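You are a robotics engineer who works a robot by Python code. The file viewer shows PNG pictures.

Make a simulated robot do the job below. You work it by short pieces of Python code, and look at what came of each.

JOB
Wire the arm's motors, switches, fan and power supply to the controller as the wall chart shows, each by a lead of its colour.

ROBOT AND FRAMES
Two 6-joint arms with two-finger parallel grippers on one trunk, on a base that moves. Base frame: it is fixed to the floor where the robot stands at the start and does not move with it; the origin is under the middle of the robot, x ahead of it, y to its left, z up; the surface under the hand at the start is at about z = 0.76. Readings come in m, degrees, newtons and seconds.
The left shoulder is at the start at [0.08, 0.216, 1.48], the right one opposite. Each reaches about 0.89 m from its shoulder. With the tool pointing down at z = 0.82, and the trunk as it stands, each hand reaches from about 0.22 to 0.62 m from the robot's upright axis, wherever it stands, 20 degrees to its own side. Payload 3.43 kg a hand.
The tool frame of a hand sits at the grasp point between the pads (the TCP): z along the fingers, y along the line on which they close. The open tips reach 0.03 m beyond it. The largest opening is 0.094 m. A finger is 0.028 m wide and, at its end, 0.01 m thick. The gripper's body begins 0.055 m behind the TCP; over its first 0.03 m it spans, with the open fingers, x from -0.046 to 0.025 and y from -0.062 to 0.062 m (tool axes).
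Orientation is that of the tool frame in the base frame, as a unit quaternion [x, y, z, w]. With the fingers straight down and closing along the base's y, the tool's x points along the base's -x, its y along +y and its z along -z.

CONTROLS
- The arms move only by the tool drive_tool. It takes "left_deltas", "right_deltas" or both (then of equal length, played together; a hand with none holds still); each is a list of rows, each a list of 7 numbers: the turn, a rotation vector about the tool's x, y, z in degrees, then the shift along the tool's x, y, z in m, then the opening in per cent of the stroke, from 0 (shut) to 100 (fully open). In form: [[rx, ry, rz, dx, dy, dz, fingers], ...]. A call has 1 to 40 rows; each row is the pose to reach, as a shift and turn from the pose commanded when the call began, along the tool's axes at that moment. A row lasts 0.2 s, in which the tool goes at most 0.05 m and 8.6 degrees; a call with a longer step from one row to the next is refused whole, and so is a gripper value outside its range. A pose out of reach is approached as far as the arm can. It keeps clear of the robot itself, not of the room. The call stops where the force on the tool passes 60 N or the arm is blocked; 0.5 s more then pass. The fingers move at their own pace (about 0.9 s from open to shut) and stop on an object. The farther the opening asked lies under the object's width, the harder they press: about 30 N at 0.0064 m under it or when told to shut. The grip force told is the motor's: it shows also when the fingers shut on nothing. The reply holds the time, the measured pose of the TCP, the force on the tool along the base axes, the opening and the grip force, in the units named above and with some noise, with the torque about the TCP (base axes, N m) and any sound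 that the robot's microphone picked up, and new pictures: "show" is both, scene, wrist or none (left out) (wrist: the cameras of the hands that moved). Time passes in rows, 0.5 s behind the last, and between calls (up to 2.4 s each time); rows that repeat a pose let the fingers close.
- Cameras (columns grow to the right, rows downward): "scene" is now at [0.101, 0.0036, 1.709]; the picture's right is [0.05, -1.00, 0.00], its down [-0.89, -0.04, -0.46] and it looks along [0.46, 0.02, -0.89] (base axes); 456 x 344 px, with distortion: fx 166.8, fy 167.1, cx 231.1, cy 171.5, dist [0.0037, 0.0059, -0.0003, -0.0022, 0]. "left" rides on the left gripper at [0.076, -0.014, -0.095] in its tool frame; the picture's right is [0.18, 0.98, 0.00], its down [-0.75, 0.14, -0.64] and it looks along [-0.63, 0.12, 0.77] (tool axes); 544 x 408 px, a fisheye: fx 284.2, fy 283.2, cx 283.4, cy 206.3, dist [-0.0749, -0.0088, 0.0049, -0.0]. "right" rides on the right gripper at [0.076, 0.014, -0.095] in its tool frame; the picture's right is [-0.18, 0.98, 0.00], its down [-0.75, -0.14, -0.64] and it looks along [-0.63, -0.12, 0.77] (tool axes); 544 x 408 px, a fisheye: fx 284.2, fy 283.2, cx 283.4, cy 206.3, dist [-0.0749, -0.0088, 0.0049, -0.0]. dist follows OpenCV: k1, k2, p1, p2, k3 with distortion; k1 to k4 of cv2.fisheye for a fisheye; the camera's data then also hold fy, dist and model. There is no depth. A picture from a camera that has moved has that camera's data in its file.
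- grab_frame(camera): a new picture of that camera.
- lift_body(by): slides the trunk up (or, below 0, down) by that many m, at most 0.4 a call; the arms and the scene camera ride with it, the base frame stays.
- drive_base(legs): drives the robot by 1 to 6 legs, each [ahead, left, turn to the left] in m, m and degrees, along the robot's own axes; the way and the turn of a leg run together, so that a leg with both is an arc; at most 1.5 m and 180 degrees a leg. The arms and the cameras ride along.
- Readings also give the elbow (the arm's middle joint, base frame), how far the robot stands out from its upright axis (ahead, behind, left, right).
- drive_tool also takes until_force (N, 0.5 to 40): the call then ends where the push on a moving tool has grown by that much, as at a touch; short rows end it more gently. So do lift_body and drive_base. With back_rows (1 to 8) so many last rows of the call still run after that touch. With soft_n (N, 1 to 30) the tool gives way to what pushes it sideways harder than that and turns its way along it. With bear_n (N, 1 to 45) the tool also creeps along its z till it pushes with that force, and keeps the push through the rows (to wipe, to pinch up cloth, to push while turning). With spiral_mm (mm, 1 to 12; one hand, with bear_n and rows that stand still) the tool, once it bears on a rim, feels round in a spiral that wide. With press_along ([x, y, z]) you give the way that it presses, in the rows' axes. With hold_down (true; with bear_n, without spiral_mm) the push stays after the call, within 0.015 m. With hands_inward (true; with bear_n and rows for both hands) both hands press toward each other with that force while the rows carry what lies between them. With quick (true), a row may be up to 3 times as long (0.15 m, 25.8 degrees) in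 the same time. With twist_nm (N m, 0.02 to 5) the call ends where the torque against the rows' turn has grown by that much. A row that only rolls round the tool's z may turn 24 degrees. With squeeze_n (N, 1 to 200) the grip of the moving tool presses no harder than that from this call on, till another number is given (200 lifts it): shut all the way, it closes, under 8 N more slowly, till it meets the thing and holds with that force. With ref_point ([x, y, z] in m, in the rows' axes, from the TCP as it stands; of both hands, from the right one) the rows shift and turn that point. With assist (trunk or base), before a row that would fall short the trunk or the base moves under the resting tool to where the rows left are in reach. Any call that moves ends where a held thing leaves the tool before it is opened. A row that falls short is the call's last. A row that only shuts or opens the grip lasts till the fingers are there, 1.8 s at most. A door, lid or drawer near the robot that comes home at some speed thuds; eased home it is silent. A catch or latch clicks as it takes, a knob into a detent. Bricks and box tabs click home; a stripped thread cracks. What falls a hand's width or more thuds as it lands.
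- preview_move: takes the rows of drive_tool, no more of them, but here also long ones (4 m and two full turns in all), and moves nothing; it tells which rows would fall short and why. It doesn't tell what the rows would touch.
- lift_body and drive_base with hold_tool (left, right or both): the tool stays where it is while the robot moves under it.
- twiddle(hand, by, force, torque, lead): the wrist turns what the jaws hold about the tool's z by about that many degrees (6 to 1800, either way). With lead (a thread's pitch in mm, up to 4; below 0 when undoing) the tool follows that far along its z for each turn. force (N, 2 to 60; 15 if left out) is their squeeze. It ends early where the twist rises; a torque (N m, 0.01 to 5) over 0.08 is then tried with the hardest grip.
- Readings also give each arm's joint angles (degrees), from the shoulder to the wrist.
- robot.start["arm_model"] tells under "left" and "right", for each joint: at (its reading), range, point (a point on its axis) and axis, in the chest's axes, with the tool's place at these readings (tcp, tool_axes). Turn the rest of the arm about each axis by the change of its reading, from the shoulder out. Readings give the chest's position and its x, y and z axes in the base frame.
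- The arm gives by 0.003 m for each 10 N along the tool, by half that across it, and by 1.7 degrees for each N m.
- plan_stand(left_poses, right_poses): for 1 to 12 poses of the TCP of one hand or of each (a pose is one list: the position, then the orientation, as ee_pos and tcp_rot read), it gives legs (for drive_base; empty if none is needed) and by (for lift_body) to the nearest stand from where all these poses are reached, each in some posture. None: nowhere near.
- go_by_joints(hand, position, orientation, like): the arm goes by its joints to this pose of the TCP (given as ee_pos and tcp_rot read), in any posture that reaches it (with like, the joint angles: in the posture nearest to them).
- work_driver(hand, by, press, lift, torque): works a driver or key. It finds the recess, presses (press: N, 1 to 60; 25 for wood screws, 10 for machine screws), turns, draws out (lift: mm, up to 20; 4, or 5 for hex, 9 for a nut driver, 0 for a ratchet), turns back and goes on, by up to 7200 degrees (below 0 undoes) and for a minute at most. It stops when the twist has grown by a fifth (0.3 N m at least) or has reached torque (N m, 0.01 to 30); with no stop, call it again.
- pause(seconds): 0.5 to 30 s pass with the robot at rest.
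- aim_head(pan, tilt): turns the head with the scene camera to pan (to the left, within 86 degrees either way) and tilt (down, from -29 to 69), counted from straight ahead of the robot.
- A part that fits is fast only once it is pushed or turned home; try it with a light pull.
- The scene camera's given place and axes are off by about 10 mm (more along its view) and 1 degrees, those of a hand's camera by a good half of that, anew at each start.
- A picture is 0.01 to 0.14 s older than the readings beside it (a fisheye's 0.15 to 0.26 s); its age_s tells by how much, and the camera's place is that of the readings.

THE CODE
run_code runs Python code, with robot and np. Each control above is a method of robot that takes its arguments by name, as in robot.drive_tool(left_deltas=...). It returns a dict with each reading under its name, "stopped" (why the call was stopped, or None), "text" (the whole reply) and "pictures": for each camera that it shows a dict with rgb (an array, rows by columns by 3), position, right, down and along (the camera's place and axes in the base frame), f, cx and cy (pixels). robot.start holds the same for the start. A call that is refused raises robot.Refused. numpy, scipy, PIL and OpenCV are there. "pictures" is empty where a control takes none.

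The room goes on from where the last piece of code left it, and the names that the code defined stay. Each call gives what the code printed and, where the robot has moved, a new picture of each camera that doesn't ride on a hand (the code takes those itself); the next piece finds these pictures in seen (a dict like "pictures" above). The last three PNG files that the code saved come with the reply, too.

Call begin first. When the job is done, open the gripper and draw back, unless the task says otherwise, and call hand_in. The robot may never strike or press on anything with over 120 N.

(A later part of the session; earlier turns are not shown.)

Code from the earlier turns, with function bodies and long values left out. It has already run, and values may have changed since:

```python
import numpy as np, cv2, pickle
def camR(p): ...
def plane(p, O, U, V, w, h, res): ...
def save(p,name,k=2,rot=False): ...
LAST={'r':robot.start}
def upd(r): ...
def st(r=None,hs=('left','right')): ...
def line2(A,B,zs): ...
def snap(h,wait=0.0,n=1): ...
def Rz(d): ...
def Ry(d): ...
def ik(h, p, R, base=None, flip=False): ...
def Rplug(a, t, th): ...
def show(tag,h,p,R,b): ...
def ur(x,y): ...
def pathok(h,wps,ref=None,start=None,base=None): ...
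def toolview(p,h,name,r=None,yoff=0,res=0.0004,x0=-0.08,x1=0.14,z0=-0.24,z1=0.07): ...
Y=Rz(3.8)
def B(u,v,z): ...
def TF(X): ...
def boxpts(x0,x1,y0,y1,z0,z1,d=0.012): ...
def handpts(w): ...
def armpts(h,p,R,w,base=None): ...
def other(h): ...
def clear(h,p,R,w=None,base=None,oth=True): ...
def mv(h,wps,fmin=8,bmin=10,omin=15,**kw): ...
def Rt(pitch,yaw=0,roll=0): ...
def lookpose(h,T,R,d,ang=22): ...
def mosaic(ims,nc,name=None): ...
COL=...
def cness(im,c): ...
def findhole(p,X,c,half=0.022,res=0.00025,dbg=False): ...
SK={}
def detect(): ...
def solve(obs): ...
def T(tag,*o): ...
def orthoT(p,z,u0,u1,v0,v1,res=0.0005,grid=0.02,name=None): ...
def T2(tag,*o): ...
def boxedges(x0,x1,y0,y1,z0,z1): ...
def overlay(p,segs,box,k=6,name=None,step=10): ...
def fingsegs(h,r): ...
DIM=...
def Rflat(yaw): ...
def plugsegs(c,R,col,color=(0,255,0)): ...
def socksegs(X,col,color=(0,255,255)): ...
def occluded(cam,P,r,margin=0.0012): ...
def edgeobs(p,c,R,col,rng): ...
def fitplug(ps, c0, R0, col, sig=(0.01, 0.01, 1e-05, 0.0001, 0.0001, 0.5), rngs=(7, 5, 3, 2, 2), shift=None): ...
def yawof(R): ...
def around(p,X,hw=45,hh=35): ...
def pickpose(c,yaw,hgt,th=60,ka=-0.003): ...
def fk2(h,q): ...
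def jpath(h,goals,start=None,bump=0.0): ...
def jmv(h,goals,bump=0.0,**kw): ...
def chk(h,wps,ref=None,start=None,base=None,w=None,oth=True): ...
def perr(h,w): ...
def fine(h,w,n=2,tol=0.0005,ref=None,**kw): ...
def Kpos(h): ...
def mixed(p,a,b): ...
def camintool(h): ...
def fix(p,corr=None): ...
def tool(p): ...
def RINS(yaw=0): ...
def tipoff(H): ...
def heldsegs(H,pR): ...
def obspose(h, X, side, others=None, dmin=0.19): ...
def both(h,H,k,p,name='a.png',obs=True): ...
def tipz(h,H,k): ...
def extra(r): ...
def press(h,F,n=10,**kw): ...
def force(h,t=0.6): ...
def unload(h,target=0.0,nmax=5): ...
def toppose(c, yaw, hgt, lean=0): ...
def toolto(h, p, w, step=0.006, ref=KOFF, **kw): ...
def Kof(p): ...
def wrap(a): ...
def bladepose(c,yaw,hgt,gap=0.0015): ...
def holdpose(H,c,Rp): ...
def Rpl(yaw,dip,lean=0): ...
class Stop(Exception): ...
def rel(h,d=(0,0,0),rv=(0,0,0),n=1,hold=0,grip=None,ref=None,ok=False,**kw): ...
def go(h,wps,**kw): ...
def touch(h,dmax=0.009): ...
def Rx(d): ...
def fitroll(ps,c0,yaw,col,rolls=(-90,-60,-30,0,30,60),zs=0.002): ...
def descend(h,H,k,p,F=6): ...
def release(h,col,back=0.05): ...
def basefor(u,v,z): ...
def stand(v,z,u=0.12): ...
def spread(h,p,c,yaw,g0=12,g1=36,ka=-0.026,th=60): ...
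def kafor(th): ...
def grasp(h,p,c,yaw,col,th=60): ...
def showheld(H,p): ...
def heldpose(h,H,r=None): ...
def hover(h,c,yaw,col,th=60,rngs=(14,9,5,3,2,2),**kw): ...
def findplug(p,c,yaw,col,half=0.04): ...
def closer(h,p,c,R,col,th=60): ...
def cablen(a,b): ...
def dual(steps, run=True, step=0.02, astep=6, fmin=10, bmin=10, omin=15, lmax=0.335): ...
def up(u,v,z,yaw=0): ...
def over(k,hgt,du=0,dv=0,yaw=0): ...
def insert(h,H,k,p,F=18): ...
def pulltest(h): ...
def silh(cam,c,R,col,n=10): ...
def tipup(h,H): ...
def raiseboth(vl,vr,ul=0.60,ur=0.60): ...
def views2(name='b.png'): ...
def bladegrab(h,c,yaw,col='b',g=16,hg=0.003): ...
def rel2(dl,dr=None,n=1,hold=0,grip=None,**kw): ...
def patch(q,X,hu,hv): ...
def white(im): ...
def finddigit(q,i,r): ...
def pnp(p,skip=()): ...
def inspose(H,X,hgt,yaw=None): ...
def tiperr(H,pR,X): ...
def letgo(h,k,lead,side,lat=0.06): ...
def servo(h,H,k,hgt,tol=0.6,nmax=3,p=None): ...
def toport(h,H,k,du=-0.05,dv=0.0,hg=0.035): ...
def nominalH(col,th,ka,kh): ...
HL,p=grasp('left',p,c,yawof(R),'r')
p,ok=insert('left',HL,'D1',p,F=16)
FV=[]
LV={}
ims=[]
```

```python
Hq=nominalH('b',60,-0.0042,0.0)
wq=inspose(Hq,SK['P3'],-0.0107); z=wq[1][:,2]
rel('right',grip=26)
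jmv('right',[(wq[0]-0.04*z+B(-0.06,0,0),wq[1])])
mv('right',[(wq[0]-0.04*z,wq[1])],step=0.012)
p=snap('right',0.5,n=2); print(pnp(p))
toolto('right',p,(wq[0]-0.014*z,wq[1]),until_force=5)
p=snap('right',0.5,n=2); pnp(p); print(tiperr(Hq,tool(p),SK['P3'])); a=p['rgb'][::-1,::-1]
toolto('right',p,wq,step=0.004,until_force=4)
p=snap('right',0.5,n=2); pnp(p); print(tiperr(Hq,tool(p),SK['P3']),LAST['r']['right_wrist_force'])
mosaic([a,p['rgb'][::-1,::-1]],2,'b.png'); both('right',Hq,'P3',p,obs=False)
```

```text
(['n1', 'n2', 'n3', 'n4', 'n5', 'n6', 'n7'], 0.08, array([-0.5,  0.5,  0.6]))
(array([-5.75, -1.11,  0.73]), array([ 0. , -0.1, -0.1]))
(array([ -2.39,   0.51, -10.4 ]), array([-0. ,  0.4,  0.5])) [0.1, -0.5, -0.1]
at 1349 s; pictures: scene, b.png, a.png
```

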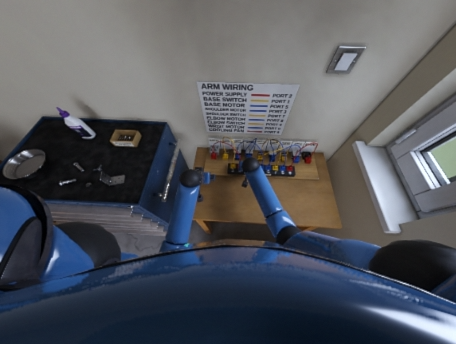

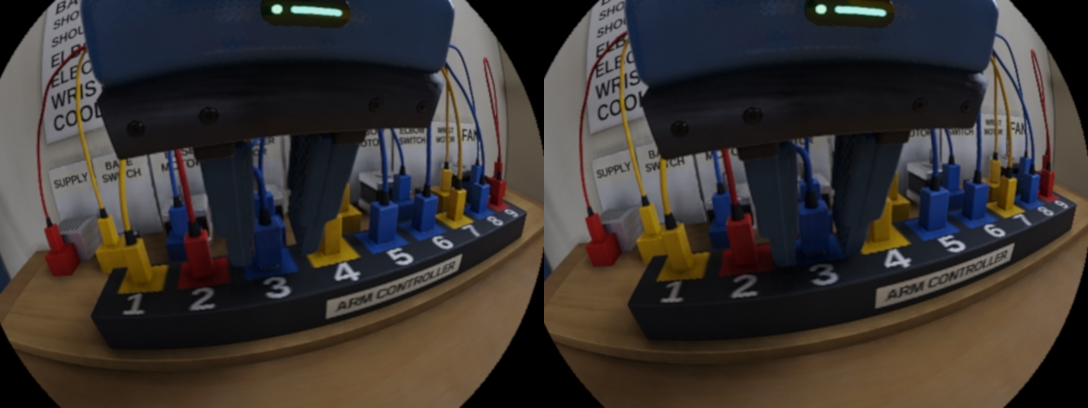

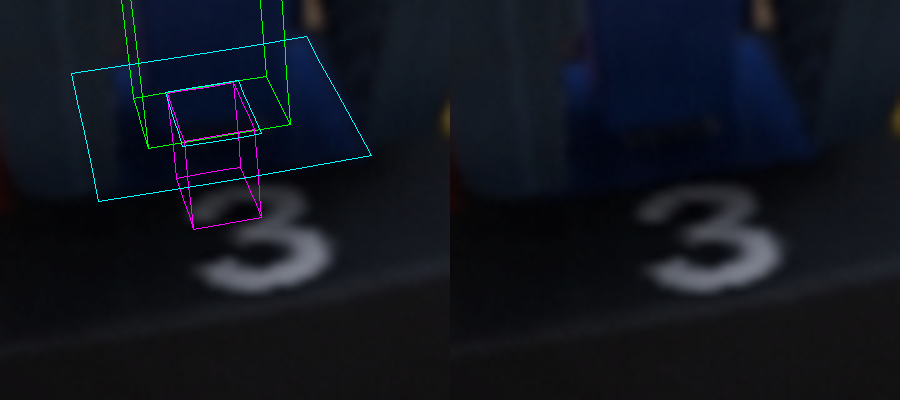

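```python
rel('right',(0.0035,-0.0003,0.0))
p=snap('right',0.5,n=2); pnp(p); print(tiperr(Hq,tool(p),SK['P3']))
r=rel('right',grip=0,hold=4); print(r['right_gripper_width'],r['right_gripper_force'],r['right_wrist_force'],r['right_torque'])
assert abs(r['right_gripper_width']-0.0148)<0.001
p=snap('right',0.5,n=2); pnp(p); print(tiperr(Hq,tool(p),SK['P3']))
r=press('right',20,n=10)
p=snap('right',0.5,n=2); pnp(p); print(tiperr(Hq,tool(p),SK['P3']))
def ease(h):
    for i in range(8):
        F=force(h,0.6)
        if F[2]<5: break
        rel(h,(np.clip(F[0]*0.00008,-.0004,.0004),np.clip(F[1]*0.00008,-.0004,.0004),np.clip((F[2]-3)*0.00022,0.0007,0.003)),n=2)
    print('eased',F.round(1))
ease('right'); p=snap('right',0.5,n=2); pnp(p); print(tiperr(Hq,tool(p),SK['P3']))
release('right','b',0.045); rel('right',(-0.04,0,0.01),n=4,until_force=7)
def front(q,k,uo=None):
    uo=-DIM[COL[k]][2]/2 if uo is None else uo
    im=plane(fix(q),SK[k]+B(uo,0.016,0.04),-Y[:,1],[0,0,-1],0.032,0.048,0.00016).astype(float); im=(255*(im/255)**0.65).astype(np.uint8).copy()
    for z_ in (0.025,0.0): j=int((0.04-z_)/0.00016); cv2.line(im,(0,j),(40,j),(0,255,0),1); cv2.line(im,(160,j),(200,j),(0,255,0),1)
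    cv2.putText(im,k,(4,18),0,0.6,(255,255,255),2); return im
jmv('right',[(B(0.655,TF(SK['P3'])[1],0.875),Rt(50,0))],grip=100,fmin=5); q=snap('right',0.6,n=3); pnp(q)
mosaic([front(LV['P3'],'P3'),front(q,'P3'),front(LV['P5'],'P5')],3,'a.png');
```

```text
(array([  0.79,   0.7 , -10.82]), array([0. , 0.5, 0.5]))
0.0149 30.4 [0.2, 0.1, 0.7] [-0.04, 0.02, -0.03]
(array([  0.93,  -0.25, -11.04]), array([0. , 0.5, 0.5]))
press 20 [-3.3, -3.2, 18.7] [-0.13, -0.1, -0.13] 0.0149 []
(array([  1.25,  -0.11, -13.23]), array([-0.1, -0.4,  0.2]))
eased [ 0.6 -0.6  3.3]
(array([  1.24,  -0.11, -13.24]), array([0. , 0.2, 0.4]))
at 1369 s; pictures: scene, a.png
```

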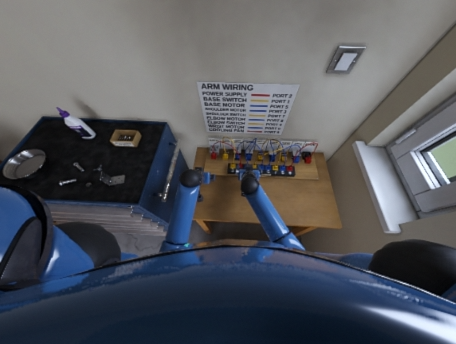

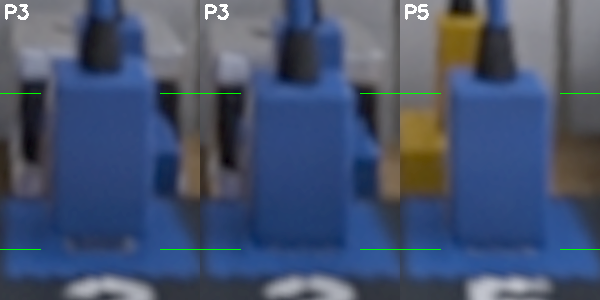

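```python
LV['P3']=q
def closeview(h,w,k):
    jmv(h,[w],fmin=12); q=snap(h,0.6,n=4); info=pnp(q); LV[k]=q; print(k,len(info) and (len(info[0]),info[1]),end='; ')
for k in ('P2','P1'): closeview('right',(B(0.655,TF(SK[k])[1],0.875),Rt(50,0)),k) if k=='P2' else None
for k in ('P4','P7','P9'): closeview('right',(B(0.655,TF(SK[k])[1],0.875),Rt(50,0)),k)
for k,v in (('D9',-0.345),('D8',-0.30),('D7',-0.24),('D6',-0.145),('D5',-0.155),('D4',-0.07)):
    closeview('right',(B(0.655,v-0.014,0.865),Rt(22,0)),k)
jmv('right',[(B(0.58,-0.24,0.88),Rt(30,0))])
closeview('left',(B(0.655,TF(SK['P1'])[1],0.875),Rt(50,0)),'P1')
for k,v in (('D3',0.04),('D2',0.10),('D1',0.13)):
    closeview('left',(B(0.655,v+0.014,0.865),Rt(22,0)),k)
mosaic([front(LV[r_+str(i)],r_+str(i),-0.0082 if r_+str(i)=='D7' else None) for r_ in 'PD' for i in range(1,10)],6,'a.png');
```

```text
P2 (3, 0.07); P4 (3, 0.07); P7 (2, 0.08); P9 (3, 0.05); D9 (4, 0.04); D8 (4, 0.08); D7 (5, 0.08); D6 (8, 0.07); D5 (7, 0.08); D4 (8, 0.1); P1 (3, 0.09); D3 (5, 0.09); D2 (4, 0.06); D1 (4, 0.1);
at 1393 s; pictures: scene, a.png
```

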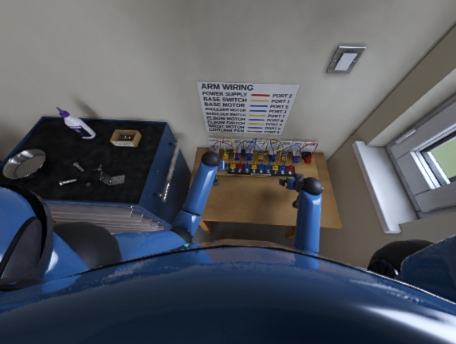

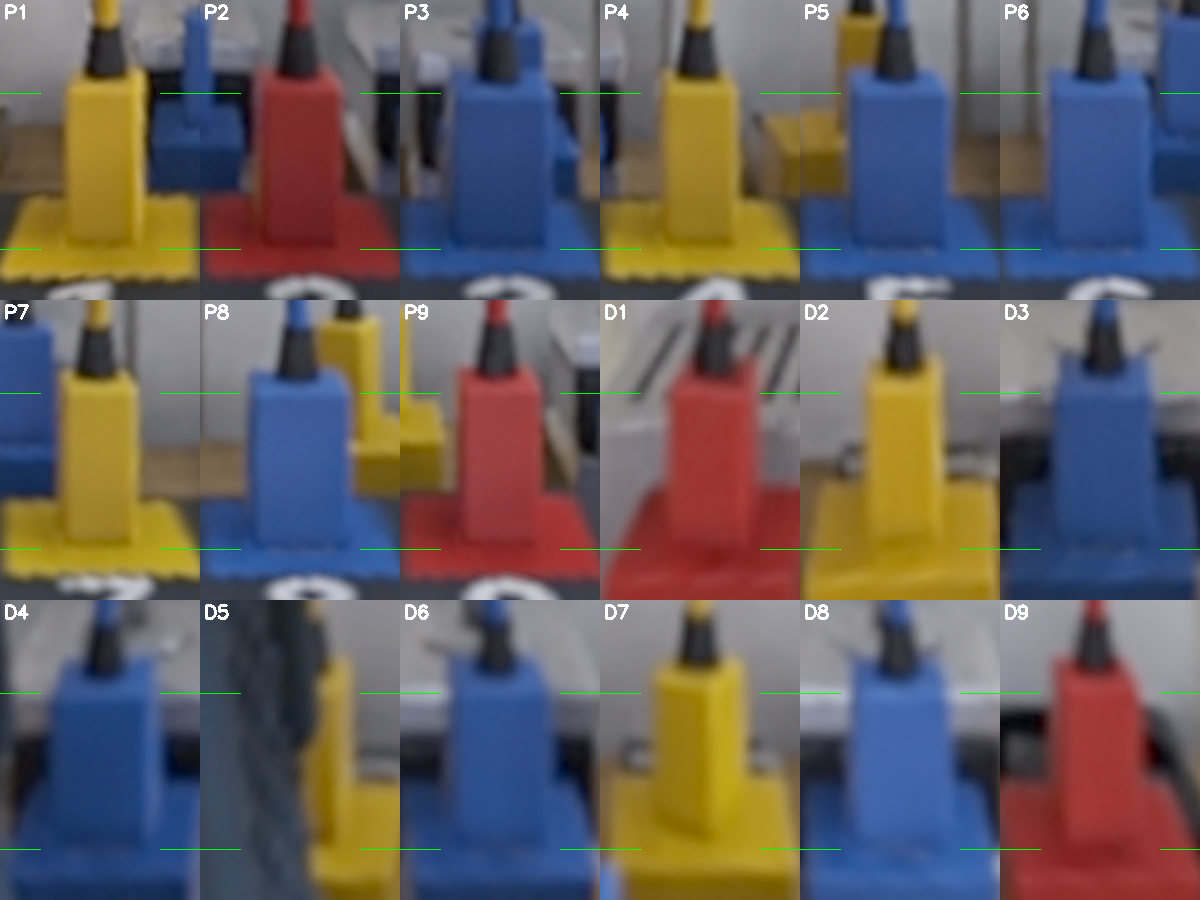

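```python
jmv('left',[(B(0.58,0.16,0.90),Rt(30,0))],grip=100)
jmv('right',[(B(0.56,-0.13,0.97),Rt(55,0))],grip=100)
q=snap('right',0.8,n=3); save(q,'a.png',rot=True)
jmv('right',[(B(0.55,-0.24,0.97),Rt(35,0))],grip=100); jmv('left',[(B(0.55,0.18,0.97),Rt(35,0))],grip=100)
r=upd(robot.pause(seconds=3)); st(); print(extra(r))
```

```text
left p [0.534 0.217 0.969] z [ 0.577  0.037 -0.816] x [-0.814 -0.057 -0.578] F [-0.2, -0.5, 0.4] w 0.094 0.0 q [-13.9, -16.3, 0.0, 132.5, -7.7, -81.7, 12.4]
right p [ 0.568 -0.198  0.971] z [ 0.575  0.036 -0.818] x [-0.816 -0.056 -0.576] F [0.8, -0.4, 0.1] w 0.0942 0.0 q [10.5, -16.0, 0.0, 132.8, 5.8, -82.2, -9.2]
stopped None clock 1401.7 base [0.1217, 0.0308, 3.9] chest [0.1214, 0.0294, 1.3872]
[]
at 1402 s; pictures: scene, a.png
```

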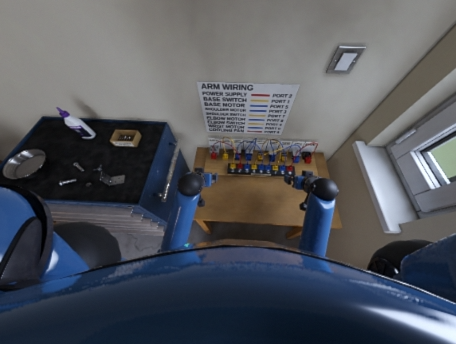

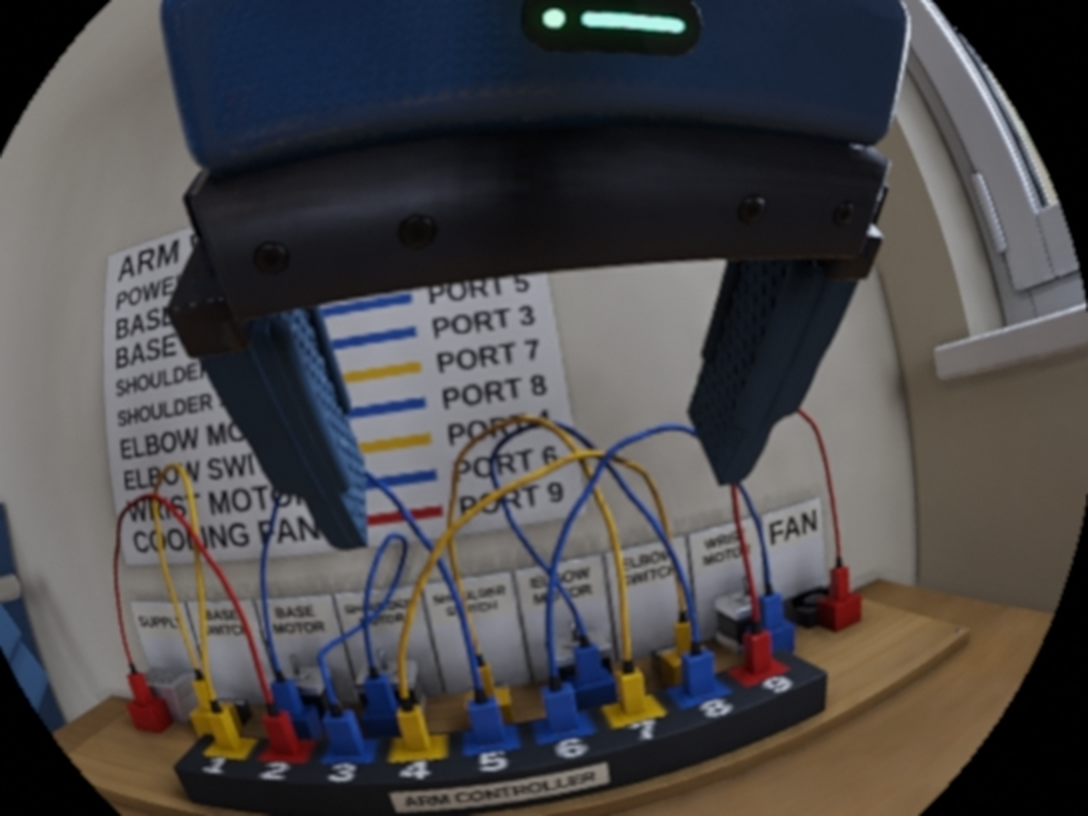

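Request:
hand_in()

```text
Handed in.
```

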